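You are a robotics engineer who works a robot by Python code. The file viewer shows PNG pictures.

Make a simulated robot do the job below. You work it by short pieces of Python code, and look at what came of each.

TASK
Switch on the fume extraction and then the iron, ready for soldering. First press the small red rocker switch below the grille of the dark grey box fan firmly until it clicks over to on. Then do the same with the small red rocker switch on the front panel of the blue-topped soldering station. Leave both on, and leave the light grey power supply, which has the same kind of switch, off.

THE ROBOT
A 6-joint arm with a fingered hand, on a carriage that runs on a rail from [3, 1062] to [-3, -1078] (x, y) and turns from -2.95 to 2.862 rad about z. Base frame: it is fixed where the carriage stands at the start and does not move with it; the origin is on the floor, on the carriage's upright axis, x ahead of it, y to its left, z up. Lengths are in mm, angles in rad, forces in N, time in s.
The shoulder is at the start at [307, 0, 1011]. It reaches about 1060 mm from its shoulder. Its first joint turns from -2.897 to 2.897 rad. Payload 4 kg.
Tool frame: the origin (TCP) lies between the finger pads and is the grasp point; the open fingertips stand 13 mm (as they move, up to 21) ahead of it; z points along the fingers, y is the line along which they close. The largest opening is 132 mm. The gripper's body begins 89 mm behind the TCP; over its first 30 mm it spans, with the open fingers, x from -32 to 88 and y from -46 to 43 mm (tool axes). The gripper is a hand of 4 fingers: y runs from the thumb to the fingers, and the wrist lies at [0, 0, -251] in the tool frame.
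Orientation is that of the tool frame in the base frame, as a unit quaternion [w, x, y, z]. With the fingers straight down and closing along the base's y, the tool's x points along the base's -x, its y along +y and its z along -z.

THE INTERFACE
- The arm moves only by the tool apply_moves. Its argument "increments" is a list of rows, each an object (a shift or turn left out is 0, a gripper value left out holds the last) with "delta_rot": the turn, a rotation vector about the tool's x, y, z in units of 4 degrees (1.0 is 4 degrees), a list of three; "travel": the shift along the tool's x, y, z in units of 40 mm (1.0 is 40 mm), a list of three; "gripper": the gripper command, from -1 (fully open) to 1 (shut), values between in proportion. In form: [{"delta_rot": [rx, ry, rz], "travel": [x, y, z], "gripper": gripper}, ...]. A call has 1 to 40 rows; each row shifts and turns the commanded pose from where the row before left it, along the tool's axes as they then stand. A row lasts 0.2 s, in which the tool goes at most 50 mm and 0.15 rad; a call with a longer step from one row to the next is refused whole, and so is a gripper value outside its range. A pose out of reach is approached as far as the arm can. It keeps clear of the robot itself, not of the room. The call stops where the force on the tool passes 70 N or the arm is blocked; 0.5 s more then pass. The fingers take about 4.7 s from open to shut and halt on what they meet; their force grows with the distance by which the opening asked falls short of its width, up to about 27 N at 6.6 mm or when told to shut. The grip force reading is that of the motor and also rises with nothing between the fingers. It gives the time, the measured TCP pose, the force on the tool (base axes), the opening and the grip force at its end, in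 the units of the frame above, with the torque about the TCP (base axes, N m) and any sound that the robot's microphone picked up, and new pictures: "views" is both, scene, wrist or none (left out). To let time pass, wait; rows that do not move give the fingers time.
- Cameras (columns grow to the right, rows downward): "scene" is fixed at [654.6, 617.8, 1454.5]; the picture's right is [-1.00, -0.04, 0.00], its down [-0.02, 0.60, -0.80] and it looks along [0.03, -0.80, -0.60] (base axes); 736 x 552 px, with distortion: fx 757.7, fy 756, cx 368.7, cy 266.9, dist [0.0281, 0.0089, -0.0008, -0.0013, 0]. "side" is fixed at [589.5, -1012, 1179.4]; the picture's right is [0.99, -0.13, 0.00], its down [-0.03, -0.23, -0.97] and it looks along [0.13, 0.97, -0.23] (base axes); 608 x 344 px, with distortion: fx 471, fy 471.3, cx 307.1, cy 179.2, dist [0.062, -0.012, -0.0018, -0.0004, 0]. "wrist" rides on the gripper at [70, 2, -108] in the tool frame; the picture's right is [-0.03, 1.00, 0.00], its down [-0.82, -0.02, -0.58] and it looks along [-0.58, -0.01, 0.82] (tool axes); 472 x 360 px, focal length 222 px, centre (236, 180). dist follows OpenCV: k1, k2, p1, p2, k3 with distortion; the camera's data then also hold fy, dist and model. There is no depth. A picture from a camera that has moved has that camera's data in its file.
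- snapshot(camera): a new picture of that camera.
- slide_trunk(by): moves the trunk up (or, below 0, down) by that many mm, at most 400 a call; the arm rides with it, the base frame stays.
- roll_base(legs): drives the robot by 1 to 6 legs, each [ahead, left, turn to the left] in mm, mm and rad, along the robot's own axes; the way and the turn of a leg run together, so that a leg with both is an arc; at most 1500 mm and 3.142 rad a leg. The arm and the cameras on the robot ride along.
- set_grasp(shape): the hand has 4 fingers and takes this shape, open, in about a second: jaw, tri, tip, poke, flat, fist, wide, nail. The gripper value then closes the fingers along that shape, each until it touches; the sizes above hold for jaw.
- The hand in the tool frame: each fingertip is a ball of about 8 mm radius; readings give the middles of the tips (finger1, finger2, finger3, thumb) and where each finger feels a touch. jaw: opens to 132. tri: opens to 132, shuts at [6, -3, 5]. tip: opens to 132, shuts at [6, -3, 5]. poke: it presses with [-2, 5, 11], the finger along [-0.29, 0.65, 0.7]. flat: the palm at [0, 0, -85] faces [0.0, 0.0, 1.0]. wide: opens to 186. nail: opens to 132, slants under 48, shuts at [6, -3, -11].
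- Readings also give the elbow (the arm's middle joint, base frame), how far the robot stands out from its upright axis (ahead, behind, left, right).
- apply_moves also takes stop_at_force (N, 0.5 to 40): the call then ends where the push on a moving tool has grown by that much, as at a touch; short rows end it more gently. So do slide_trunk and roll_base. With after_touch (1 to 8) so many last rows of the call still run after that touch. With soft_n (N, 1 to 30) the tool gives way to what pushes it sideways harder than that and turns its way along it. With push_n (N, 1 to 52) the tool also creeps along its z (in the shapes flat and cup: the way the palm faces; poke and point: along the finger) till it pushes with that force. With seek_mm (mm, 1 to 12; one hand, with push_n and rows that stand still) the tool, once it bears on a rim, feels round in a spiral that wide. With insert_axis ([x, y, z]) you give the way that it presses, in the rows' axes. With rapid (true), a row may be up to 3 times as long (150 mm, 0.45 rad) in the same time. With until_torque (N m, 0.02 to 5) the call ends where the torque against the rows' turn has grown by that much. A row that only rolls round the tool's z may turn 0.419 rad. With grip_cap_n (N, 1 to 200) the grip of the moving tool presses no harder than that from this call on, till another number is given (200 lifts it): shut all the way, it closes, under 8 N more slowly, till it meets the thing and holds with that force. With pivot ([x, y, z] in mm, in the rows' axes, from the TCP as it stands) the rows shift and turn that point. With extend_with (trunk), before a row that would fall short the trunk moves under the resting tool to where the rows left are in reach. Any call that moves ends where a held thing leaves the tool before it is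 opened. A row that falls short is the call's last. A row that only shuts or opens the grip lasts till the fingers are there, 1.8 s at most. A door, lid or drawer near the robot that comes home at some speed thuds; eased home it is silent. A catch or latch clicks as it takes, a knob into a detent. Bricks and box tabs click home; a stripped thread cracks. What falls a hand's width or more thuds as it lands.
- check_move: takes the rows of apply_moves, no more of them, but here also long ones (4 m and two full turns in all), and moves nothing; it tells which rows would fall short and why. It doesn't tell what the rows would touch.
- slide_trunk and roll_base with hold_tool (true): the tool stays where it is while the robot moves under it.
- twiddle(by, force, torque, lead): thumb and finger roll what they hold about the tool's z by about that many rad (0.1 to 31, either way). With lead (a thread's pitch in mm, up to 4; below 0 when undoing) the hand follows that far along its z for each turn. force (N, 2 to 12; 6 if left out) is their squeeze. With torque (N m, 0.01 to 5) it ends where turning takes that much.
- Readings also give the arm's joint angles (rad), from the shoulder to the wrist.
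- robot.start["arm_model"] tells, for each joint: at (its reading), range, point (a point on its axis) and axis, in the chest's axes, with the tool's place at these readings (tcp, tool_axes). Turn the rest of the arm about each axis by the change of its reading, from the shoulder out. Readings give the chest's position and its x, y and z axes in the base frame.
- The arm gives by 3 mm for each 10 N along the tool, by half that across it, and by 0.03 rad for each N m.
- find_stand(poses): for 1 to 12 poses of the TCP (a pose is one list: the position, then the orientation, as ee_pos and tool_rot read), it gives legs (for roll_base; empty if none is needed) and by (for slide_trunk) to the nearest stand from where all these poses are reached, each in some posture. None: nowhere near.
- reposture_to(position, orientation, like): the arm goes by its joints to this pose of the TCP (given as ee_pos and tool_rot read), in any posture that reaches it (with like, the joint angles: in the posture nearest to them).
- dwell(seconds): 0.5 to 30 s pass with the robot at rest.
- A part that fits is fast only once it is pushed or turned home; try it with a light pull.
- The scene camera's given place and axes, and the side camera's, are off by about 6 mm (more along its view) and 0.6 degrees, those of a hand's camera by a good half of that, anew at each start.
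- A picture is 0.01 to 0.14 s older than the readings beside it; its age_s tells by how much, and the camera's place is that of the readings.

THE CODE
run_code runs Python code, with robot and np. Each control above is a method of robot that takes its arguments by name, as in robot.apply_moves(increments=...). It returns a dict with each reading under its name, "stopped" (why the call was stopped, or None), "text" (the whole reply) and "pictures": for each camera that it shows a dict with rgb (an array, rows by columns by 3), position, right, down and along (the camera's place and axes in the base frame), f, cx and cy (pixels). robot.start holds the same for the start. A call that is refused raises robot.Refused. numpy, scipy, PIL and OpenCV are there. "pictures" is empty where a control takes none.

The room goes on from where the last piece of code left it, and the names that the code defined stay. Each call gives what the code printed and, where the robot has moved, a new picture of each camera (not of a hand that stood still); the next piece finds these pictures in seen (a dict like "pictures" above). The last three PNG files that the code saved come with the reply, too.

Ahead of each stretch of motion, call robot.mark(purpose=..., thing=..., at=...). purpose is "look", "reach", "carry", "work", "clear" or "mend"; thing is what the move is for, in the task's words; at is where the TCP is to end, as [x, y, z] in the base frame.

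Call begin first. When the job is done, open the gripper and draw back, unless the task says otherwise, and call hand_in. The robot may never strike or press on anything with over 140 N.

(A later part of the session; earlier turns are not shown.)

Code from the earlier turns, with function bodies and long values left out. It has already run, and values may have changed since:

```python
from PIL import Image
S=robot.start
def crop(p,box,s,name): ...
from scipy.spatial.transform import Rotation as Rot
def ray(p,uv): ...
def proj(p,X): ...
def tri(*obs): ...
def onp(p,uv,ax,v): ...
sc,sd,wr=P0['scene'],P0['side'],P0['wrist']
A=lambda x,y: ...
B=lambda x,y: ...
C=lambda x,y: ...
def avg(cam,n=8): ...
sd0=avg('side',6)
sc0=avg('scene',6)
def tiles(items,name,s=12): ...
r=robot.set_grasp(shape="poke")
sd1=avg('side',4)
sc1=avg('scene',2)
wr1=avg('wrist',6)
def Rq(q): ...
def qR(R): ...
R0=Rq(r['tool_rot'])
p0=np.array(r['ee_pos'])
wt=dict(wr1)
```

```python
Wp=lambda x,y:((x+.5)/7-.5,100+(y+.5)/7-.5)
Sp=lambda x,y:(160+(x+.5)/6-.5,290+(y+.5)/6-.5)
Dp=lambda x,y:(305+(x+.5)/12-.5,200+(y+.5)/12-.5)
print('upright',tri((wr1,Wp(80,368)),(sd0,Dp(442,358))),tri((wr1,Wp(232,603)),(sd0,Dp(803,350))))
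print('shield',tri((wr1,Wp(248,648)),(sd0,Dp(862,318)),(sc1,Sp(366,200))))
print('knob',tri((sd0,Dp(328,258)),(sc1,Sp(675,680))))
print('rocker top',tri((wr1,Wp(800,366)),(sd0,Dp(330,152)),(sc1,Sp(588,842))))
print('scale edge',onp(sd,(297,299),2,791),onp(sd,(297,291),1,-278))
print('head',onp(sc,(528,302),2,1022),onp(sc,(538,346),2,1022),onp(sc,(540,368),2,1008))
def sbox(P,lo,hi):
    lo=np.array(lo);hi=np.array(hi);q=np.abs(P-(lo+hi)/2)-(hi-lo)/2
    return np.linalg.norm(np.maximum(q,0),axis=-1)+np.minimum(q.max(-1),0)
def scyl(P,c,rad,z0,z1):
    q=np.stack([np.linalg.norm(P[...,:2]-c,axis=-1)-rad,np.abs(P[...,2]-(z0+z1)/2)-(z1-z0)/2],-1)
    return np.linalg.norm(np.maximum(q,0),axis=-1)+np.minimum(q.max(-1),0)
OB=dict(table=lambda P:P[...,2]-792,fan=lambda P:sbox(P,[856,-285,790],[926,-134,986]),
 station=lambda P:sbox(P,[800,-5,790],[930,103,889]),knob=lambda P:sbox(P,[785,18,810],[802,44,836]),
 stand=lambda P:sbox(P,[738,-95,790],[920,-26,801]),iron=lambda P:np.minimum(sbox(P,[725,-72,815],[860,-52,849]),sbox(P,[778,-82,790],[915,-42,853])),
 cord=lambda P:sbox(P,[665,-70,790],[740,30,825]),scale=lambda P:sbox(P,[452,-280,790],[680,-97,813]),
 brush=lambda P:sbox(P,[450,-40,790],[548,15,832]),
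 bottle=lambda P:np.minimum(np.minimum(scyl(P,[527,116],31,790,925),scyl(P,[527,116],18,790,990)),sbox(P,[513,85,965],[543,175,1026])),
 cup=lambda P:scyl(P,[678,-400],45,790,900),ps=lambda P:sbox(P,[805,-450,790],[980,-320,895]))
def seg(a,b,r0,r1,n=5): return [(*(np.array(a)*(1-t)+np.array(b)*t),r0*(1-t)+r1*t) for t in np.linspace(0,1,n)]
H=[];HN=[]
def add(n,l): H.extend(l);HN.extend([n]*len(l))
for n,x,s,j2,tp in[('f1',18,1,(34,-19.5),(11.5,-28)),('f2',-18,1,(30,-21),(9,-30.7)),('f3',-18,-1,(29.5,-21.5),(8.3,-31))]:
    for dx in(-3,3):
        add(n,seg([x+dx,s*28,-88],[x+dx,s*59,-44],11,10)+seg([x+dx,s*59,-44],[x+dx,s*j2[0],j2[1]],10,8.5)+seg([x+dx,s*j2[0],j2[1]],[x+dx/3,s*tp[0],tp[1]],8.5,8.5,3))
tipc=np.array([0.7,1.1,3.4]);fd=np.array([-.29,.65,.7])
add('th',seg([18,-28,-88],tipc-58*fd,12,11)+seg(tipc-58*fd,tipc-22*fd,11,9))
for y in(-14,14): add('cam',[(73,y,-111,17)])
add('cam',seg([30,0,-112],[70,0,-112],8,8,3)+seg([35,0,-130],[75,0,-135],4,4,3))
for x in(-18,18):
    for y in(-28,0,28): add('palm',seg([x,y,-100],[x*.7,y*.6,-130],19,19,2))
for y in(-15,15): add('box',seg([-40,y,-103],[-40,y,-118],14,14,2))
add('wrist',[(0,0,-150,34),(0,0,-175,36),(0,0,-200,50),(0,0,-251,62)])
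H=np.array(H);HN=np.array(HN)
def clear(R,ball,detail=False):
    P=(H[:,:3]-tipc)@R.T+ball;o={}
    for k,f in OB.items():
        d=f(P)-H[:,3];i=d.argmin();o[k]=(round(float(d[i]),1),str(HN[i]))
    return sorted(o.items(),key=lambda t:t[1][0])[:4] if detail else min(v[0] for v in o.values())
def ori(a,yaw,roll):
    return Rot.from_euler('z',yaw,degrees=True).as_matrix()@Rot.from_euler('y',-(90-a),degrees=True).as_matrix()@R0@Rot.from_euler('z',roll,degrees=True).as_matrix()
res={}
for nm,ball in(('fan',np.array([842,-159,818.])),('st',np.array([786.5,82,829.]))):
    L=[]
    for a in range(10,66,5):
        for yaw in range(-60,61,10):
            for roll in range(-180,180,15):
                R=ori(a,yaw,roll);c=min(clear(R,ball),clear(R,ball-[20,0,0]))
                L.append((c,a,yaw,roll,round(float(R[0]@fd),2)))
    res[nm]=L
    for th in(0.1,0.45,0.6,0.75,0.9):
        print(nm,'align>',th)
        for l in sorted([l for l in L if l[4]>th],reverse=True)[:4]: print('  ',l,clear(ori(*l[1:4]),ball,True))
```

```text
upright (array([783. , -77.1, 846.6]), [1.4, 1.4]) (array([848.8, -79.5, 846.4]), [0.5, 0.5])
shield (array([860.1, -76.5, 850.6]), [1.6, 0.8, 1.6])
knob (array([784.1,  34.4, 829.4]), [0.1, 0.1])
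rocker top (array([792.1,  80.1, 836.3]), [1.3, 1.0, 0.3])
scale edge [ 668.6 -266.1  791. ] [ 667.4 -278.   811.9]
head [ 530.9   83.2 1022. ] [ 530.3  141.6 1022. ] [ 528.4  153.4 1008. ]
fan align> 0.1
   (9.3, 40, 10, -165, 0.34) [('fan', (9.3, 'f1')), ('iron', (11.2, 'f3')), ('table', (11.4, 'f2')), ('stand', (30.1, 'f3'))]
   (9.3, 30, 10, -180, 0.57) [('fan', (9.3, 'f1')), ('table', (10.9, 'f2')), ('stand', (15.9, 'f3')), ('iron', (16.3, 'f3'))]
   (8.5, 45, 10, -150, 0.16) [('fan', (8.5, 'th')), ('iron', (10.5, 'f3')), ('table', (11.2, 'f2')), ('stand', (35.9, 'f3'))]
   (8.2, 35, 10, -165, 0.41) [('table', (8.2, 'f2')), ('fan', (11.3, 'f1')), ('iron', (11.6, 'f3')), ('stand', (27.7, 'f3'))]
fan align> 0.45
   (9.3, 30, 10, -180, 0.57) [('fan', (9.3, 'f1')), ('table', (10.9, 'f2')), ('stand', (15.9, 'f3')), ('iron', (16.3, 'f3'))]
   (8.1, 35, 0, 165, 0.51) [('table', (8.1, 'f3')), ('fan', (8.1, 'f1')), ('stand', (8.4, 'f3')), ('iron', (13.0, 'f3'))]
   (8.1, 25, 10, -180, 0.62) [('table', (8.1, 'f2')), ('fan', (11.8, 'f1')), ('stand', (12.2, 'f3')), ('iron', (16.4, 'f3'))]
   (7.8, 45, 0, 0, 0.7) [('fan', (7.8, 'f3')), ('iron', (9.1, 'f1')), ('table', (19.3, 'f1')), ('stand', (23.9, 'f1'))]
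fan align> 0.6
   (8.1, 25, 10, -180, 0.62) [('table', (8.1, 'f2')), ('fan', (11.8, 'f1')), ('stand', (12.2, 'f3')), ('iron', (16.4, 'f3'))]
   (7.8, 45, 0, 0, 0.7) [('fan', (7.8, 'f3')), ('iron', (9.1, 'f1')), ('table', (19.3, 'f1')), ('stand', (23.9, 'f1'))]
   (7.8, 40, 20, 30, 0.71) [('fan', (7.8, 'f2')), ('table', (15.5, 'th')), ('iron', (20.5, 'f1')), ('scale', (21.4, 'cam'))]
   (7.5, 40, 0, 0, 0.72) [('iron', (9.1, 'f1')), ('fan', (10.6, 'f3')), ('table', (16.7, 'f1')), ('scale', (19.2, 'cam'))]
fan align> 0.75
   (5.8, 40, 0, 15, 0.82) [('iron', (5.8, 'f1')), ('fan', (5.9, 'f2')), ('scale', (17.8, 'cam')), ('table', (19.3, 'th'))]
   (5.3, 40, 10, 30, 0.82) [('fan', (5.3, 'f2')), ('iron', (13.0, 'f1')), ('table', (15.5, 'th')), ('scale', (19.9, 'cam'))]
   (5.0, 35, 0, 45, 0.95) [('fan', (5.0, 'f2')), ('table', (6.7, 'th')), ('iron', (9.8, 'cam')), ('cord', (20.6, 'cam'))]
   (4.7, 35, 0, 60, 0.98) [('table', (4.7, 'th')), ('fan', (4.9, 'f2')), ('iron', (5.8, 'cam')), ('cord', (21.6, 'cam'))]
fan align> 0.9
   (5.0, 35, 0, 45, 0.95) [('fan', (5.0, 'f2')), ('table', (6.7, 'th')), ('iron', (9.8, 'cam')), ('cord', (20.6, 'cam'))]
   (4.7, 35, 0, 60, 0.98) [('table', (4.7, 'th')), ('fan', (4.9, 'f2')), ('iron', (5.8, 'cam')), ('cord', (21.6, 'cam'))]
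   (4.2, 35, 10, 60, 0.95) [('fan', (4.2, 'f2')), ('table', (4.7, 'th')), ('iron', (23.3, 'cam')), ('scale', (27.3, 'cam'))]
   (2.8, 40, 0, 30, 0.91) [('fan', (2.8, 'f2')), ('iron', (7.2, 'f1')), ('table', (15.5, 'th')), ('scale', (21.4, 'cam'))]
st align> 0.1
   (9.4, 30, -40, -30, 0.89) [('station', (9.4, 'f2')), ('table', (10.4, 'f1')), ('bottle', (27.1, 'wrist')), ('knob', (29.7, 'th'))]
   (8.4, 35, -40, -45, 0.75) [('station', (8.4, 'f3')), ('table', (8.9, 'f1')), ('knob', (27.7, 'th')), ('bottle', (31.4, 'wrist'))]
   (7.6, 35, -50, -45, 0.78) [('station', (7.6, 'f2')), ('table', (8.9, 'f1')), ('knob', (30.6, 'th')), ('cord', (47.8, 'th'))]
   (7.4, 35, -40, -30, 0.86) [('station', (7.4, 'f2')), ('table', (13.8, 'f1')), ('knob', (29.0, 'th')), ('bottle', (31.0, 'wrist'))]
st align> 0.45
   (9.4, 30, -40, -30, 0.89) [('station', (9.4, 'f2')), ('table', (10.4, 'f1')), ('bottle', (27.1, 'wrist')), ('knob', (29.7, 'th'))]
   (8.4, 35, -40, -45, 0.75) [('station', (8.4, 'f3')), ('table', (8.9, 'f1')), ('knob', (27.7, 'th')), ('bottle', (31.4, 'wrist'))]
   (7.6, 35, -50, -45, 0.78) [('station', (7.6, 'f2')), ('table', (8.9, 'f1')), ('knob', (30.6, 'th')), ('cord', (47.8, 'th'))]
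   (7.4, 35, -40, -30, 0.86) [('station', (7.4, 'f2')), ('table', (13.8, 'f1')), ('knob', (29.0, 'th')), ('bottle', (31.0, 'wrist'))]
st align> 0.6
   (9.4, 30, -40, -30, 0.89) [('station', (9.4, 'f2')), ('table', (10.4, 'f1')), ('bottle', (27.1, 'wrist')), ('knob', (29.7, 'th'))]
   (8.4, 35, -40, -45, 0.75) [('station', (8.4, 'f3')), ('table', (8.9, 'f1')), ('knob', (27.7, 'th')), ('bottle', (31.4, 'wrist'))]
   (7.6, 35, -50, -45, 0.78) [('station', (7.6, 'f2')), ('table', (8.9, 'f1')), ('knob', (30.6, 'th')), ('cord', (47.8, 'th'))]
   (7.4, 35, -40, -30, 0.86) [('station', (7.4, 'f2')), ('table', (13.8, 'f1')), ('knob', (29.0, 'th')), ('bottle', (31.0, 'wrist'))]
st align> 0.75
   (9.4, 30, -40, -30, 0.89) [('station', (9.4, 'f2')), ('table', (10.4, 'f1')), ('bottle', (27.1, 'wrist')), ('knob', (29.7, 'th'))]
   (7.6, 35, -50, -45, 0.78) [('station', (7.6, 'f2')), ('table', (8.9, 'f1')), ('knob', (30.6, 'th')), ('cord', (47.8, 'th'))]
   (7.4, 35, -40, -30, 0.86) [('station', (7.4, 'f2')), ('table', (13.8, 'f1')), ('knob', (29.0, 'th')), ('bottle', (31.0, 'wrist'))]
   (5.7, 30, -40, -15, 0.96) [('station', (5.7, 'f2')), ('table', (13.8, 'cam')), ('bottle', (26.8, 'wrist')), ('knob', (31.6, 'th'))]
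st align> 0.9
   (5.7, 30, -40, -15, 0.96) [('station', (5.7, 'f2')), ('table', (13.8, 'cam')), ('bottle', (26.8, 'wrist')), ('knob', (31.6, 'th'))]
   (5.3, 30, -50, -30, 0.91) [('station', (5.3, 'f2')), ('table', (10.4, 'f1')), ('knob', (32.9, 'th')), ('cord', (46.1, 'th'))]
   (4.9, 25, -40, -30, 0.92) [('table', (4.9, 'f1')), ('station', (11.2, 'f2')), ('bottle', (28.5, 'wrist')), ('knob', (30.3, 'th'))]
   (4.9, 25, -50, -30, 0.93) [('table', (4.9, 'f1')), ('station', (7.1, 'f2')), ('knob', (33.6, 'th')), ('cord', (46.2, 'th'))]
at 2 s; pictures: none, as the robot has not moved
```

```python
from scipy.optimize import least_squares
AM=S['arm_model'];chest=np.array(S['chest position'])
def fk(q):
    Rm=np.eye(3);t=np.zeros(3);pts=[]
    for i in range(7):
        p=np.array(AM['point'][i]);ax=np.array(AM['axis'][i]);pts.append(Rm@p+t+chest)
        Ri=Rot.from_rotvec(ax*(q[i]-AM['at'][i])).as_matrix()
        t=t+Rm@(p-Ri@p);Rm=Rm@Ri
    return Rm@np.array(AM['tcp'])+t+chest,Rm@np.array(AM['tool_axes']).T,np.array(pts)
def ik(p,R,q0):
    def f(q):
        a,b,_=fk(q);return np.r_[(a-p)/200,Rot.from_matrix(b@R.T).as_rotvec(),1e-4*(q-q0)]
    return least_squares(f,q0).x
def armclear(q):
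    pts=fk(q)[2];P=np.array(seg(pts[1],pts[3],65,65,8)+seg(pts[3],pts[4],65,55,3)+seg(pts[4],pts[5],55,50,8))
    return min((round(float((f(P[:,:3])-P[:,3]).min()),1),k) for k,f in OB.items())
def bez(cp,t):
    cp=[np.array(c,float) for c in cp]
    while len(cp)>1: cp=[a*(1-t)+b*t for a,b in zip(cp,cp[1:])]
    return cp[0]
def slerp(Ra,Rb,t): return Ra@Rot.from_rotvec(t*Rot.from_matrix(Ra.T@Rb).as_rotvec()).as_matrix()
sm=lambda t:(lambda u:u*u*(3-2*u))(min(1,max(0,t)))
def rows(p,R,path):
    o=[]
    for p2,R2 in path:
        o.append(dict(travel=(R.T@(p2-p)/40).tolist(),delta_rot=(Rot.from_matrix(R.T@R2).as_rotvec(degrees=True)/4).tolist()));p,R=p2,R2
    return o
def pose(r): return np.array(r['ee_pos']),Rq(r['tool_rot'])
def audit(r,path):
    q=np.array(r['joint angles']);pp,RR=pose(r)
    for p,R in path:
        q=ik(p,R,q);print(p.round(),round(np.linalg.norm(p-pp)),round(Rot.from_matrix(RR.T@R).magnitude(),3),q.round(2),clear(R,p+R@tipc,True)[0],armclear(q));pp,RR=p,R
Rf=ori(41,10,12)
print(clear(Rf,np.array([842,-159,818.]),True),Rf[0]@fd)
p,R=pose(r)
goal=np.array([803,-166,842.])-Rf@tipc
N=22
path=[(bez([p,[740,80,1052],[775,-185,1020],goal],sm(i/N)),slerp(R,Rf,sm(i/N/0.9))) for i in range(1,N+1)]
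audit(r,path)
print(robot.check_move(increments=rows(p,R,path))['text'])
```

```text
[('fan', (8.4, 'f3')), ('iron', (14.2, 'f1')), ('table', (20.1, 'th')), ('scale', (21.0, 'cam'))] 0.6909227248952086
[ 694.  276. 1052.] 4 0.006 [-0.62  0.18 -0.    1.81 -0.    1.14 -0.95] ('bottle', (150.1, 'th')) (146.3, 'bottle')
[ 697.  266. 1052.] 11 0.018 [-0.6   0.16  0.    1.84 -0.01  1.12 -0.96] ('bottle', (147.4, 'th')) (147.3, 'bottle')
[ 700.  249. 1051.] 17 0.029 [-0.57  0.13  0.    1.88 -0.02  1.08 -0.98] ('bottle', (144.4, 'th')) (148.9, 'bottle')
[ 705.  226. 1051.] 23 0.038 [-0.53  0.1   0.    1.92 -0.04  1.04 -1.02] ('bottle', (138.6, 'cam')) (151.0, 'bottle')
[ 711.  199. 1050.] 29 0.045 [-0.48  0.06  0.    1.98 -0.05  0.98 -1.06] ('bottle', (131.1, 'cam')) (153.4, 'bottle')
[ 718.  166. 1048.] 33 0.052 [-0.41  0.01  0.    2.04 -0.05  0.91 -1.13] ('bottle', (126.3, 'cam')) (153.4, 'table')
[ 725.  130. 1045.] 37 0.057 [-0.32 -0.03  0.    2.1  -0.04  0.82 -1.22] ('bottle', (120.5, 'cam')) (153.4, 'table')
[ 732.   92. 1040.] 40 0.061 [-0.22 -0.06 -0.    2.16 -0.01  0.73 -1.33] ('bottle', (114.2, 'cam')) (153.4, 'table')
[ 740.   52. 1034.] 41 0.063 [-0.1  -0.08 -0.    2.22  0.05  0.64 -1.49] ('bottle', (109.7, 'cam')) (153.4, 'table')
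[ 748.   12. 1025.] 41 0.065 [ 0.02 -0.08 -0.    2.26  0.17  0.54 -1.7 ] ('bottle', (116.0, 'cam')) (153.4, 'table')
[ 755.  -25. 1014.] 40 0.065 [ 0.14 -0.06 -0.    2.3   0.36  0.45 -1.98] ('fan', (121.7, 'f3')) (153.4, 'table')
[ 762.  -60. 1001.] 38 0.063 [ 0.26 -0.03 -0.    2.33  0.64  0.39 -2.34] ('fan', (96.2, 'f3')) (153.4, 'table')
[769. -91. 985.] 35 0.06 [ 0.35  0.02 -0.    2.36  0.98  0.36 -2.76] ('fan', (77.8, 'f3')) (153.4, 'table')
[ 775. -116.  967.] 32 0.056 [ 0.43  0.09 -0.    2.37  1.32  0.38 -3.17] ('fan', (69.0, 'f3')) (153.4, 'table')
[ 781. -136.  947.] 29 0.051 [ 0.49  0.16 -0.    2.39  1.6   0.43 -3.5 ] ('fan', (64.3, 'f3')) (152.9, 'bottle')
[ 786. -151.  927.] 26 0.044 [ 0.54  0.23 -0.    2.39  1.8   0.49 -3.74] ('fan', (60.4, 'f3')) (150.9, 'bottle')
[ 790. -161.  907.] 23 0.036 [ 0.56  0.3  -0.    2.4   1.94  0.55 -3.92] ('fan', (56.9, 'f3')) (149.0, 'bottle')
[ 794. -166.  887.] 20 0.027 [ 0.58  0.37 -0.    2.4   2.05  0.61 -4.05] ('fan', (53.9, 'f3')) (147.3, 'bottle')
[ 797. -168.  870.] 17 0.016 [ 0.59  0.42 -0.    2.4   2.12  0.65 -4.14] ('iron', (46.5, 'f1')) (145.8, 'bottle')
[ 799. -168.  857.] 14 0.004 [ 0.58  0.46 -0.    2.4   2.16  0.67 -4.2 ] ('iron', (39.0, 'f1')) (144.6, 'bottle')
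[ 801. -168.  848.] 9 0.0 [ 0.58  0.49 -0.    2.4   2.19  0.69 -4.23] ('iron', (34.5, 'f1')) (143.8, 'bottle')
[ 801. -168.  845.] 3 0.0 [ 0.58  0.5  -0.    2.4   2.2   0.69 -4.24] ('scale', (31.3, 'cam')) (143.5, 'bottle')
would fall short: row 14, 15, 16, 17, 18, 19, 20, 22 (row 14: joint 6 at its end (1 is at the shoulder); short by 10.0 mm and 0.017 rad; another posture of the arm reaches the last pose; with extend_with the robot looks for a place from which the rows are in reach)
fingertips at the last pose, as now bent (base frame): [[768.0, -158.0, 852.0], [791.0, -164.0, 880.0], [791.0, -182.0, 877.0], [804.0, -166.0, 842.0]]
at 2 s; pictures: scene, wrist, side
```

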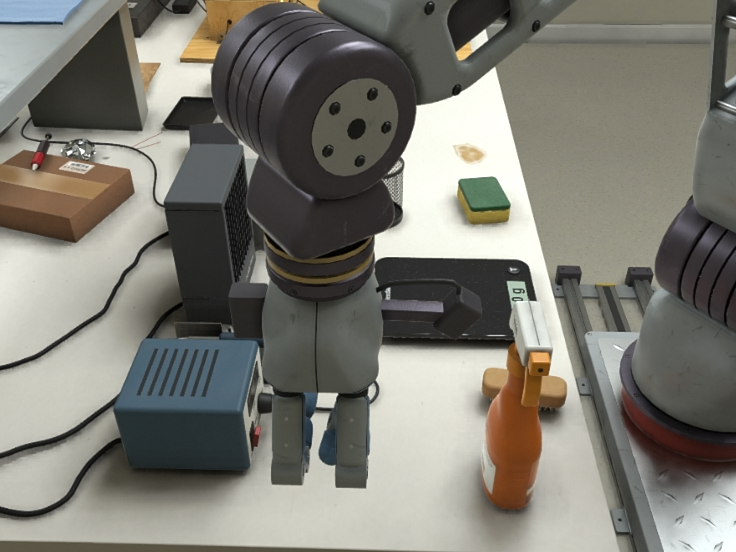

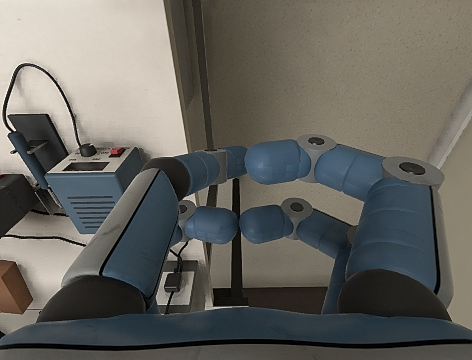

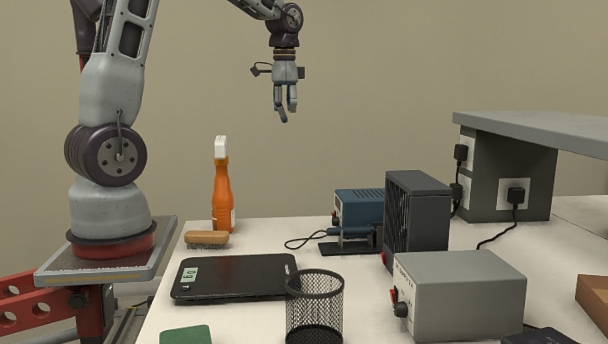

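```python
q0=np.array(r['joint angles'])
for gb in ([790,-168,880.],[803,-166,845.]):
    goal=np.array(gb)-Rf@tipc
    qf=ik(goal,Rf,np.array([.58,.5,0,2.4,-.94,-.69,-1.1]));print(qf)
    for t in np.linspace(0,1,16):
        q=q0*(1-t)+qf*t;a,b,_=fk(q);print(a.round(),clear(b,a+b@tipc,True)[:2],armclear(q))
for o in[(35,-40,-35),(30,-40,-30),(35,-40,-30),(35,-30,-20),(40,-30,-20),(45,-10,0),(45,0,0),(45,10,12),(41,20,25),(41,30,40)]:
    Rs=ori(*o);ball=np.array([786.5,81,829.])
    q=ik(ball-Rs@tipc,Rs,np.array([-.5,.5,0,2.3,1.,-.8,-2.]));q2=ik(ball-[25,0,0]-Rs@tipc,Rs,q)
    print(o,q.round(2),clear(Rs,ball,True),armclear(q),armclear(q2),round(Rs[0]@fd,2))
```

```text
[ 6.03630927e-01  3.81909562e-01 -2.79604436e-20  2.42213909e+00
 -1.07021021e+00 -6.48246816e-01 -9.66103343e-01]
[ 694.  281. 1052.] [('bottle', (151.8, 'th')), ('station', (242.3, 'f3'))] (145.9, 'bottle')
[ 736.  243. 1032.] [('bottle', (149.7, 'cam')), ('station', (196.2, 'f3'))] (144.8, 'bottle')
[ 774.  202. 1014.] [('bottle', (147.6, 'cam')), ('station', (156.4, 'th'))] (143.8, 'bottle')
[805. 159. 998.] [('station', (118.8, 'th')), ('bottle', (157.4, 'cam'))] (143.0, 'bottle')
[831. 116. 984.] [('station', (95.8, 'th')), ('knob', (160.7, 'th'))] (142.3, 'bottle')
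[850.  73. 971.] [('station', (81.7, 'f1')), ('knob', (140.3, 'th'))] (141.8, 'bottle')
[864.  32. 959.] [('station', (67.3, 'f1')), ('fan', (103.3, 'f3'))] (141.4, 'bottle')
[872.  -7. 947.] [('station', (54.0, 'f1')), ('fan', (63.6, 'f3'))] (141.2, 'bottle')
[875. -42. 936.] [('fan', (27.0, 'f3')), ('station', (41.5, 'f1'))] (141.2, 'bottle')
[873. -74. 925.] [('fan', (-5.1, 'f3')), ('station', (40.8, 'f1'))] (141.5, 'bottle')
[ 867. -101.  915.] [('fan', (-13.3, 'f3')), ('station', (46.5, 'f1'))] (141.9, 'bottle')
[ 857. -124.  905.] [('fan', (-10.0, 'f3')), ('iron', (45.4, 'f1'))] (142.6, 'bottle')
[ 843. -142.  897.] [('fan', (4.0, 'f3')), ('iron', (43.1, 'f1'))] (143.5, 'bottle')
[ 827. -156.  890.] [('fan', (19.9, 'f2')), ('iron', (45.7, 'f1'))] (144.6, 'bottle')
[ 808. -165.  885.] [('fan', (39.7, 'f3')), ('iron', (48.9, 'f1'))] (145.9, 'bottle')
[ 788. -170.  883.] [('iron', (57.6, 'f1')), ('fan', (60.4, 'f3'))] (147.4, 'bottle')
[ 5.79039900e-01  4.87355240e-01 -1.86616276e-20  2.40028181e+00
 -9.51893012e-01 -6.86626434e-01 -1.08670463e+00]
[ 694.  281. 1052.] [('bottle', (151.8, 'th')), ('station', (242.3, 'f3'))] (145.9, 'bottle')
[ 736.  246. 1029.] [('bottle', (149.1, 'cam')), ('station', (195.1, 'f3'))] (144.4, 'bottle')
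[ 774.  207. 1008.] [('bottle', (146.5, 'cam')), ('station', (153.8, 'f3'))] (143.0, 'bottle')
[805. 167. 989.] [('station', (112.7, 'th')), ('bottle', (156.4, 'cam'))] (141.7, 'bottle')
[831. 125. 971.] [('station', (83.2, 'th')), ('knob', (152.4, 'th'))] (140.1, 'bottle')
[852.  84. 954.] [('station', (65.4, 'th')), ('knob', (126.7, 'th'))] (138.2, 'bottle')
[866.  44. 938.] [('station', (48.3, 'f1')), ('iron', (110.9, 'th'))] (136.6, 'bottle')
[875.   6. 924.] [('station', (32.0, 'f1')), ('fan', (73.6, 'f3'))] (135.6, 'bottle')
[879. -30. 909.] [('station', (16.6, 'f1')), ('fan', (38.3, 'f3'))] (135.0, 'bottle')
[878. -62. 896.] [('fan', (6.0, 'f3')), ('station', (11.8, 'f1'))] (134.9, 'bottle')
[873. -90. 884.] [('fan', (-15.5, 'f3')), ('station', (18.2, 'f1'))] (123.8, 'fan')
[ 864. -114.  872.] [('fan', (-17.8, 'f3')), ('iron', (13.6, 'f1'))] (120.6, 'fan')
[ 852. -133.  863.] [('fan', (-5.7, 'f3')), ('iron', (11.1, 'f1'))] (129.6, 'fan')
[ 837. -149.  855.] [('fan', (10.0, 'f3')), ('iron', (14.6, 'f1'))] (140.3, 'bottle')
[ 820. -160.  850.] [('iron', (19.5, 'f1')), ('fan', (27.9, 'f3'))] (142.1, 'bottle')
[ 801. -168.  848.] [('iron', (34.0, 'f1')), ('scale', (34.3, 'cam'))] (143.7, 'bottle')
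(35, -40, -35) [-0.59  0.6  -0.    2.35  1.43 -0.92 -2.42] [('station', (8.0, 'f2')), ('table', (12.6, 'f1')), ('knob', (27.6, 'th')), ('bottle', (30.7, 'wrist'))] (30.2, 'bottle') (12.3, 'bottle') 0.83
(30, -40, -30) [-0.62  0.65  0.    2.35  1.4  -1.02 -2.26] [('station', (8.7, 'f2')), ('table', (10.4, 'f1')), ('bottle', (26.6, 'wrist')), ('knob', (28.8, 'th'))] (26.4, 'bottle') (9.7, 'bottle') 0.89
(35, -40, -30) [-0.59  0.6  -0.    2.35  1.43 -0.92 -2.33] [('station', (6.7, 'f2')), ('table', (13.8, 'f1')), ('knob', (28.1, 'th')), ('bottle', (30.6, 'wrist'))] (30.1, 'bottle') (12.2, 'bottle') 0.86
(35, -30, -20) [-0.55  0.58  0.    2.44  1.16 -0.91 -2.06] [('bottle', (1.8, 'wrist')), ('station', (8.6, 'f2')), ('table', (16.8, 'f1')), ('knob', (26.0, 'th'))] (8.3, 'bottle') (-14.4, 'bottle') 0.88
(40, -30, -20) [-0.52  0.53 -0.    2.43  1.19 -0.79 -2.15] [('station', (6.2, 'f2')), ('bottle', (12.9, 'wrist')), ('table', (20.0, 'f1')), ('knob', (25.4, 'th'))] (18.2, 'bottle') (-5.3, 'bottle') 0.85
(45, -10, 0) [-0.35  0.45  0.    2.53  0.63 -0.65 -1.71] [('station', (3.9, 'f2')), ('bottle', (4.6, 'wrist')), ('knob', (16.8, 'f3')), ('cord', (18.5, 'th'))] (13.2, 'bottle') (-8.6, 'bottle') 0.8
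(45, 0, 0) [-0.26  0.44  0.    2.56  0.3  -0.65 -1.63] [('bottle', (2.3, 'wrist')), ('station', (7.3, 'f3')), ('cord', (14.4, 'th')), ('knob', (14.7, 'f3'))] (11.8, 'bottle') (-10.8, 'bottle') 0.7
(45, 10, 12) [-0.16  0.44  0.    2.57 -0.02 -0.65 -1.36] [('station', (6.0, 'f3')), ('cord', (8.9, 'th')), ('knob', (9.0, 'f3')), ('bottle', (14.1, 'wrist'))] (24.1, 'bottle') (5.4, 'bottle') 0.68
(41, 20, 25) [-0.05  0.48 -0.    2.59 -0.33 -0.78 -1.1 ] [('cord', (2.3, 'th')), ('knob', (2.4, 'f3')), ('station', (5.9, 'f3')), ('table', (29.1, 'th'))] (42.9, 'bottle') (29.9, 'bottle') 0.67
(41, 30, 40) [ 0.05  0.49  0.    2.55 -0.63 -0.77 -0.79] [('knob', (-4.2, 'f3')), ('cord', (0.5, 'th')), ('station', (4.3, 'f3')), ('table', (24.6, 'th'))] (74.6, 'bottle') (62.6, 'bottle') 0.67
at 2 s; pictures: none, as the robot has not moved
```

```python
def ik3(p,q):
    q=q.copy()
    def f(x):
        q[[0,1,3]]=x;return fk(q)[0]-p
    q[[0,1,3]]=least_squares(f,q[[0,1,3]].copy()).x;return q
p,R=pose(r)
goal=np.array([800,-166,848.])-Rf@tipc
qf=ik(goal,Rf,np.array([.58,.5,0,2.4,-.94,-.69,-1.1]))
N=24;path=[];q=q0.copy()
for i in range(1,N+1):
    t=sm(i/N);q[4:]=(q0*(1-t)+qf*t)[4:]
    pp=bez([p,[760,90,1052],[775,-175,1000],goal],t);q=ik3(pp,q);path.append((pp,fk(q)[1]))
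audit(r,path)
inc=rows(p,R,path)
print(robot.check_move(increments=inc)['text'])
```

```text
[ 694.  277. 1052.] 3 0.008 [-0.62  0.18  0.    1.81 -0.    1.14 -0.94] ('bottle', (150.5, 'th')) (146.3, 'bottle')
[ 697.  269. 1052.] 9 0.025 [-0.61  0.16  0.    1.84 -0.02  1.12 -0.95] ('bottle', (148.6, 'th')) (147.2, 'bottle')
[ 702.  255. 1051.] 14 0.039 [-0.59  0.14  0.    1.87 -0.04  1.07 -0.95] ('bottle', (146.3, 'th')) (148.8, 'bottle')
[ 707.  237. 1051.] 19 0.051 [-0.57  0.1   0.    1.92 -0.07  1.02 -0.95] ('bottle', (139.1, 'cam')) (150.8, 'bottle')
[ 714.  214. 1050.] 24 0.06 [-0.53  0.06  0.    1.98 -0.11  0.95 -0.96] ('bottle', (128.7, 'cam')) (153.1, 'bottle')
[ 721.  187. 1048.] 28 0.067 [-0.49  0.02  0.    2.04 -0.15  0.86 -0.97] ('bottle', (120.0, 'cam')) (153.4, 'table')
[ 728.  156. 1045.] 31 0.072 [-0.43 -0.02  0.    2.11 -0.2   0.77 -0.97] ('bottle', (112.6, 'cam')) (153.4, 'table')
[ 736.  123. 1041.] 34 0.073 [-0.37 -0.06  0.    2.18 -0.25  0.68 -0.98] ('bottle', (104.7, 'cam')) (153.4, 'table')
[ 743.   88. 1035.] 36 0.071 [-0.29 -0.08 -0.    2.24 -0.3   0.57 -0.99] ('bottle', (96.9, 'cam')) (153.4, 'table')
[ 750.   52. 1027.] 37 0.066 [-0.21 -0.1  -0.    2.3  -0.36  0.46 -1.  ] ('bottle', (91.9, 'cam')) (153.4, 'table')
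[ 756.   17. 1018.] 37 0.059 [-0.11 -0.1   0.    2.35 -0.42  0.35 -1.  ] ('bottle', (94.5, 'cam')) (153.4, 'table')
[ 762.  -18. 1007.] 37 0.049 [-0.02 -0.08  0.    2.39 -0.48  0.23 -1.01] ('bottle', (107.9, 'cam')) (153.4, 'table')
[767. -50. 995.] 35 0.039 [ 0.08 -0.05  0.    2.43 -0.54  0.12 -1.02] ('fan', (103.5, 'f3')) (153.4, 'table')
[772. -79. 980.] 33 0.031 [ 0.17 -0.01  0.    2.45 -0.6   0.01 -1.03] ('fan', (84.1, 'f3')) (153.4, 'table')
[ 777. -104.  965.] 30 0.027 [ 0.25  0.05  0.    2.46 -0.66 -0.1  -1.04] ('fan', (73.2, 'f3')) (153.4, 'table')
[ 781. -124.  948.] 27 0.029 [ 0.33  0.11  0.    2.46 -0.71 -0.21 -1.05] ('fan', (68.9, 'f3')) (153.3, 'bottle')
[ 784. -141.  931.] 24 0.033 [ 0.39  0.17  0.    2.46 -0.76 -0.31 -1.05] ('fan', (63.6, 'f2')) (151.2, 'bottle')
[ 788. -152.  914.] 21 0.038 [ 0.45  0.23  0.    2.45 -0.81 -0.4  -1.06] ('fan', (58.6, 'f2')) (149.3, 'bottle')
[ 790. -160.  897.] 18 0.041 [ 0.49  0.3   0.    2.45 -0.85 -0.48 -1.07] ('iron', (55.5, 'f1')) (147.8, 'bottle')
[ 793. -165.  882.] 16 0.04 [ 0.53  0.35  0.    2.44 -0.89 -0.55 -1.07] ('iron', (48.9, 'f1')) (146.5, 'bottle')
[ 795. -167.  869.] 13 0.037 [ 0.55  0.4   0.    2.42 -0.92 -0.61 -1.07] ('iron', (43.4, 'f1')) (145.5, 'bottle')
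[ 797. -168.  859.] 10 0.03 [ 0.57  0.44  0.    2.42 -0.94 -0.65 -1.08] ('iron', (39.6, 'f1')) (144.8, 'bottle')
[ 798. -168.  853.] 7 0.019 [ 0.58  0.47  0.    2.41 -0.96 -0.68 -1.08] ('iron', (37.4, 'f1')) (144.3, 'bottle')
[ 798. -168.  851.] 2 0.007 [ 0.58  0.48  0.    2.41 -0.96 -0.69 -1.08] ('iron', (36.7, 'f1')) (144.2, 'bottle')
every row is in reach
fingertips at the last pose, as now bent (base frame): [[765.0, -158.0, 858.0], [787.0, -164.0, 886.0], [788.0, -182.0, 883.0], [801.0, -166.0, 848.0]]
at 2 s; pictures: scene, wrist, side
```

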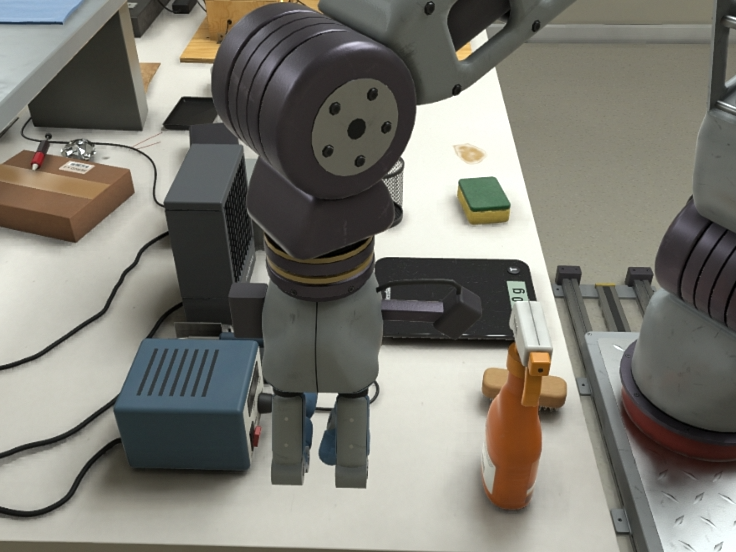

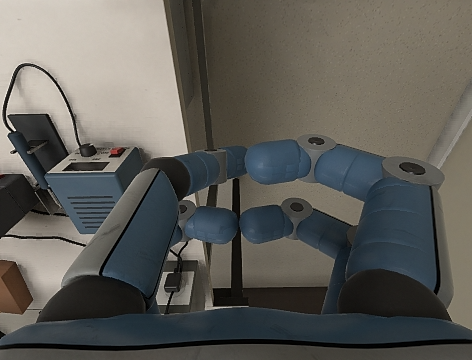

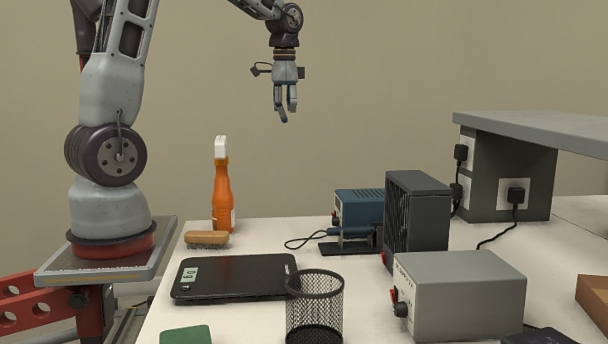

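```python
robot.mark(purpose="reach",thing="red rocker switch of the box fan",at=goal.round().tolist())
r=robot.apply_moves(increments=inc);print(r['text'])
wr2=avg('wrist',5);sd2=avg('side',5);sc2=avg('scene',5)
tiles([(wr2,(120,60,360,240))],'a.png',5)
tiles([(sd2,(285,180,415,300))],'b.png',9)
tiles([(sc2,(210,200,430,370))],'c.png',5)
```

```text
clock: 6.8
ee_pos: [798.3, -167.9, 849.0]
tool_rot: [0.407, 0.016, 0.91, 0.077]
contact_force: [-0.2, -0.1, -0.3]
ft_torque: [-0.02, -0.02, 0.0]
opening: 0.0
grasp_force: 0.0
shape: poke
fingertips: [[18.1, 11.2, -32.4], [-18.0, 10.9, -33.1], [-17.9, -11.0, -33.1], [-0.5, -0.1, 4.9]]
joint angles: [0.578, 0.478, 0.0, 2.41, -0.942, -0.684, -1.094]
elbow: [498.8, -125.2, 1368.1]
joints allow a turn about the tool's z of: [4.014, -1.92]
trunk travel left (down, up): [-325.0, 303.0]
robot x, y, heading: [-1.4, -5.0, 0.002]
stands out: [816.0, 300.0, 1293.0, 1308.0]
chest position: [306.9, 0.3, 1010.4]
chest axes: [[1.0, 0.0, 0.0], [0.0, 1.0, 0.0], [0.0, 0.0, 1.0]]
at 7 s; pictures: scene, wrist, side, a.png, b.png, c.png
```

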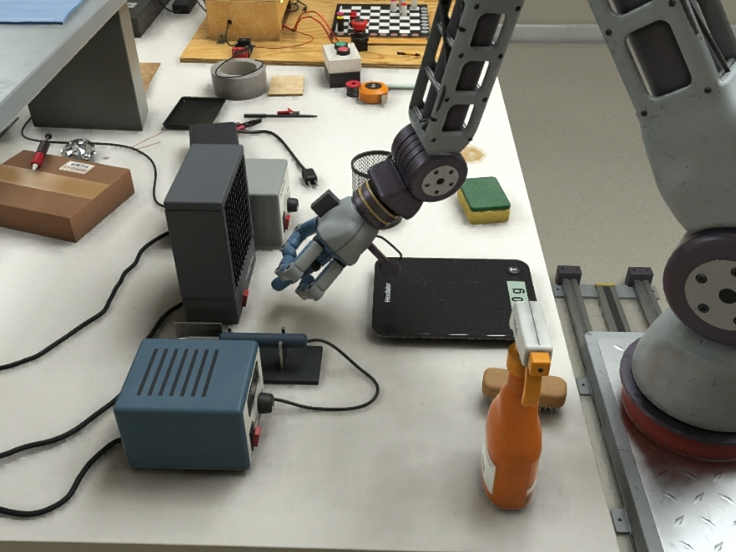

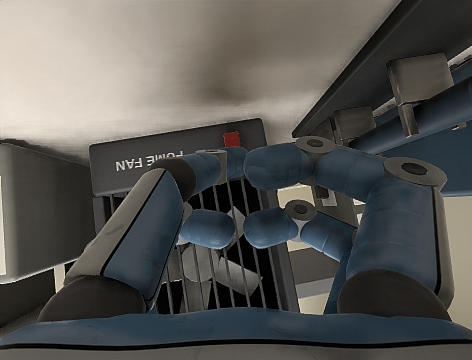

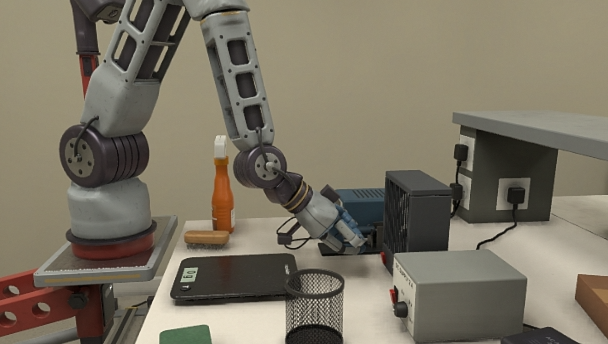

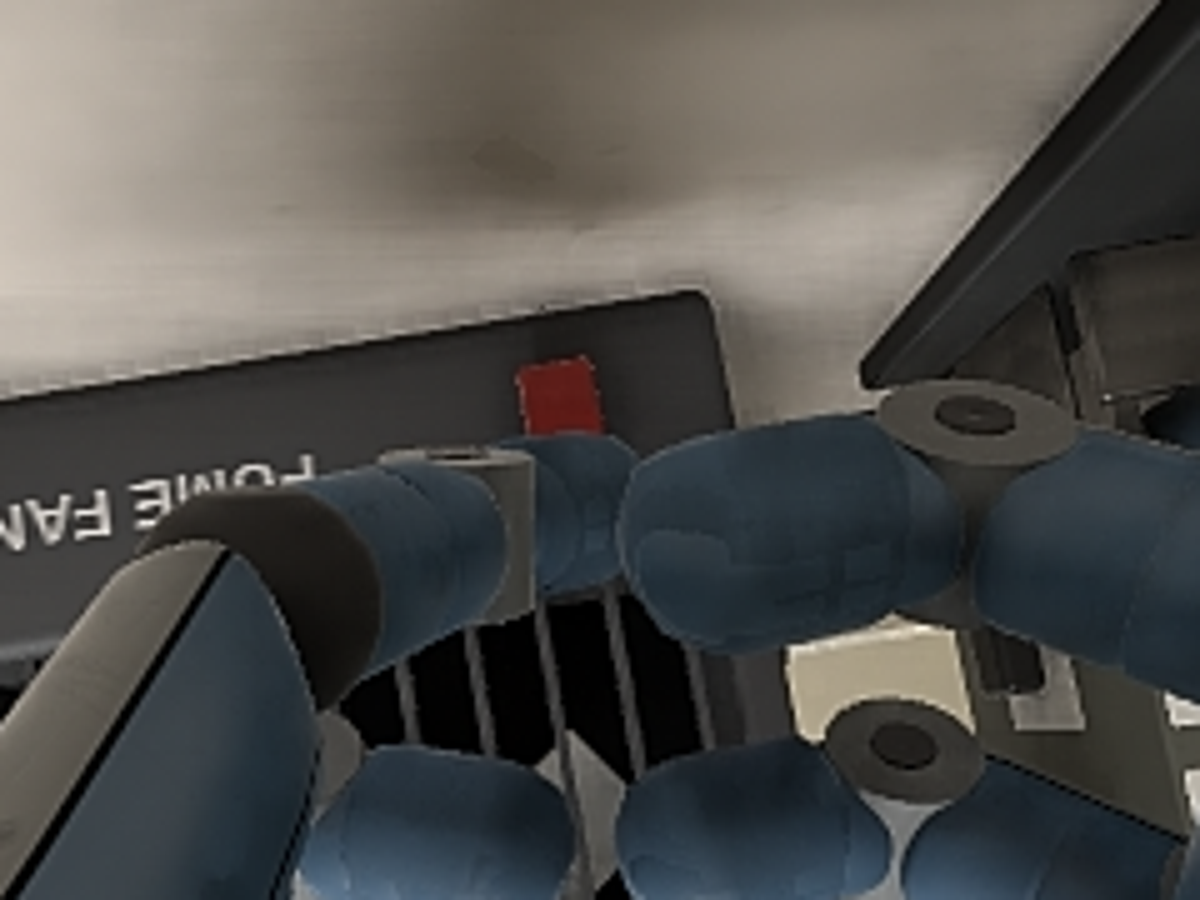

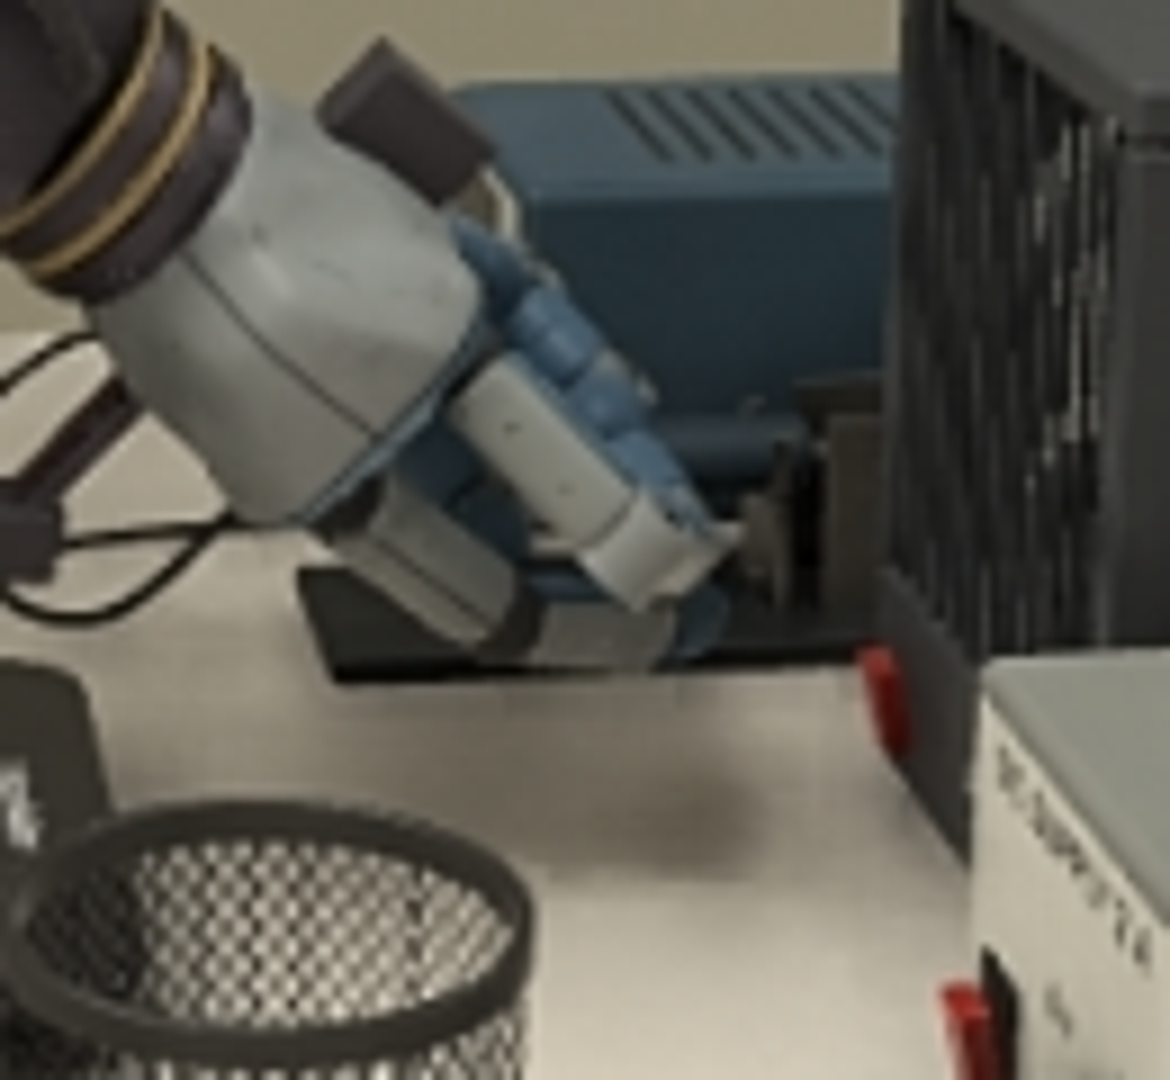

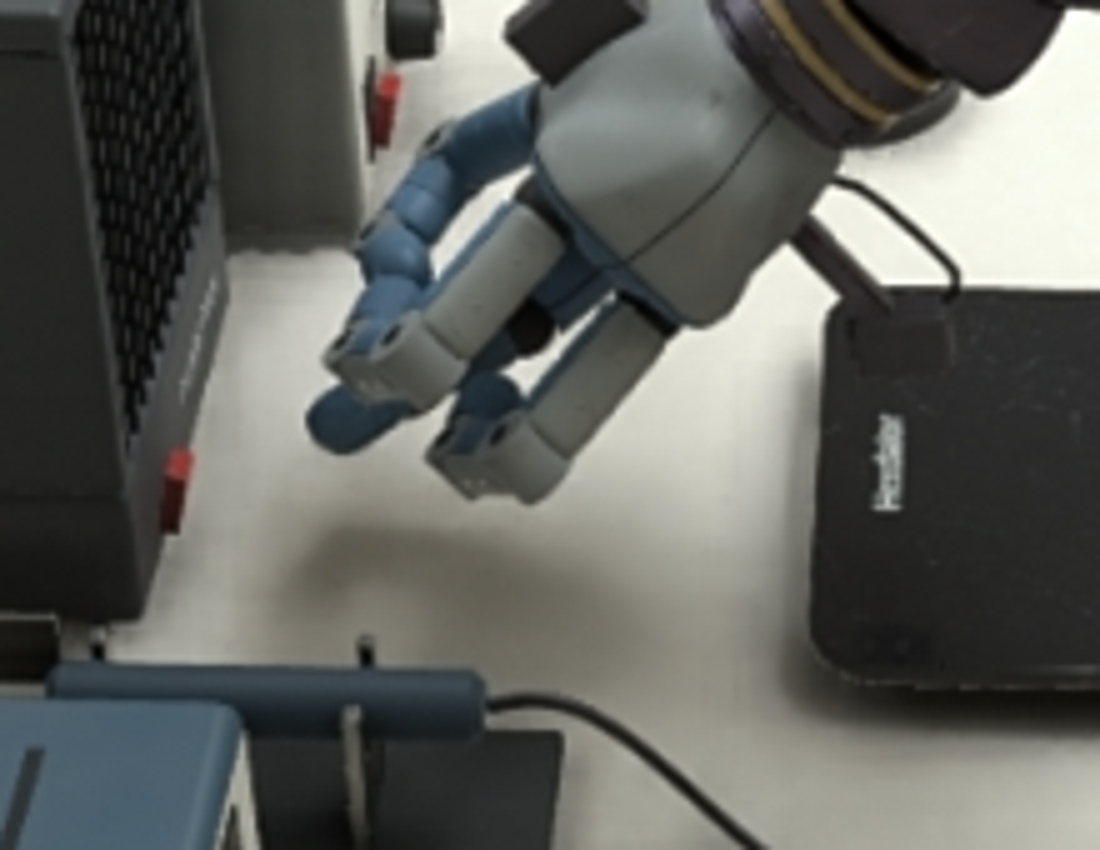

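```python
def T(x0,y0,s): return lambda x,y:(x0+(x+.5)/s-.5,y0+(y+.5)/s-.5)
w,d,c=T(120,60,5),T(285,180,9),T(210,200,5)
p,R=pose(r);tipc=np.array(r['fingertips'][3]);ball=p+R@tipc
print('ball',ball, 'seen',tri((sd2,d(691,624)),(sc2,c(336,424))))
print('proj',proj(wr2,ball),w(570,510),proj(sd2,ball),d(691,624),proj(sc2,ball),c(336,424))
print('rocker top centre',tri((sd2,d(875,655)),(sc2,c(180,465))))
print('rocker bottom front centre',tri((sd2,d(880,748)),(sc2,c(180,522))),tri((wr2,w(553,361)),(sc2,c(180,522))))
for x in(849,853):print([onp(wr2,w(*u),0,x) for u in[(517,367),(588,355),(527,433),(603,428)]])
print('fan corner',onp(wr2,w(708,288),0,857),onp(sc2,c(142,620),0,857))
print('f3 corner',tri((sd2,d(742,528)),(sc2,c(357,250))))
print('f2 corner',onp(sc2,c(323,360),2,880))
print('cable low',onp(sd2,d(85,622),1,-172))
def redmask(p,box):
    a=p['rgb'][box[1]:box[3],box[0]:box[2]].astype(float);m=np.clip(((a[...,0]-a[...,1])-18)/25,0,1)
    yy,xx=np.mgrid[box[1]:box[3],box[0]:box[2]];return (float((m*xx).sum()/m.sum()),float((m*yy).sum()/m.sum())),m.sum()
a_=redmask(sd2,(376,246,392,268));b_=redmask(sc2,(236,284,256,312));print(a_,b_,tri((sd2,a_[0]),(sc2,b_[0])))
```

```text
ball [ 802.27938004 -167.42175544  846.13542034] seen (array([ 805.5, -168.8,  838.1]), [0.1, 0.1])
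proj [231.35928345 168.21585025] (233.6, 161.6) [359.69900586 244.80493038] (361.3333333333333, 248.88888888888889) [278.73681187 280.26299127] (276.8, 284.4)
rocker top centre (array([ 847.7, -164.2,  826.8]), [0.3, 0.3])
rocker bottom front centre (array([ 849.5, -165.6,  805.8]), [0.1, 0.1]) (array([ 848.8, -162.2,  808.3]), [0.2, 0.2])
[array([ 849. , -168.1,  808.1]), array([ 849. , -156.2,  808. ]), array([ 849. , -168.4,  819.4]), array([ 849. , -155.9,  820.6])]
[array([ 853. , -168.1,  806.7]), array([ 853. , -155.9,  806.7]), array([ 853. , -168.3,  818.3]), array([ 853. , -155.6,  819.6])]
fan corner [ 857.  -132.9  796.9] [ 857. -141.  792.]
f3 corner (array([ 804.5, -203. ,  871.7]), [2.5, 2.5])
f2 corner [ 802.2 -141.5  880. ]
cable low [ 673.3 -172.   846.4]
((382.7317073170732, 256.62420957542906), np.float64(44.28)) ((245.45500505561174, 293.4337714863498), np.float64(39.559999999999995)) (array([ 848.8, -169.9,  820.4]), [0.4, 0.4])
at 7 s; pictures: none, as the robot has not moved
```

```python
tb=np.array([826,-163.7,829.5]);goal=tb-R@tipc
robot.mark(purpose="reach",thing="red rocker switch of the box fan",at=goal.round().tolist())
path=[(bez([p,p+[8,3,-15],goal],sm(i/5)),R) for i in range(1,6)]
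r=robot.apply_moves(increments=rows(p,R,path));print(r['text'])
p,R=pose(r);tipc=np.array(r['fingertips'][3]);print(p+R@tipc)
wr3=avg('wrist',5);sd3=avg('side',5);sc3=avg('scene',5)
tiles([(wr3,(170,110,300,220))],'a.png',8)
tiles([(sd3,(350,230,400,280)),(sc3,(230,265,280,315))],'b.png',14)
```

```text
clock: 8.0
ee_pos: [823.0, -164.5, 835.2]
tool_rot: [0.407, 0.016, 0.91, 0.077]
contact_force: [0.3, 0.4, 0.2]
ft_torque: [-0.03, -0.01, -0.01]
opening: 0.0
grasp_force: 0.0
shape: poke
fingertips: [[18.1, 11.2, -32.4], [-18.0, 10.9, -33.1], [-17.9, -11.0, -33.1], [-0.5, -0.1, 4.9]]
joint angles: [0.538, 0.538, 0.0, 2.356, -0.888, -0.679, -1.112]
elbow: [523.1, -129.7, 1353.2]
joints allow a turn about the tool's z of: [4.014, -1.92]
trunk travel left (down, up): [-325.0, 303.0]
robot x, y, heading: [-1.4, -5.0, 0.002]
stands out: [840.0, 300.0, 1293.0, 1308.0]
chest position: [307.0, 0.3, 1010.4]
chest axes: [[1.0, 0.0, 0.0], [0.0, 1.0, 0.0], [0.0, 0.0, 1.0]]
[ 826.97938004 -164.02175544  832.33542034]
at 8 s; pictures: scene, wrist, side, a.png, b.png
```

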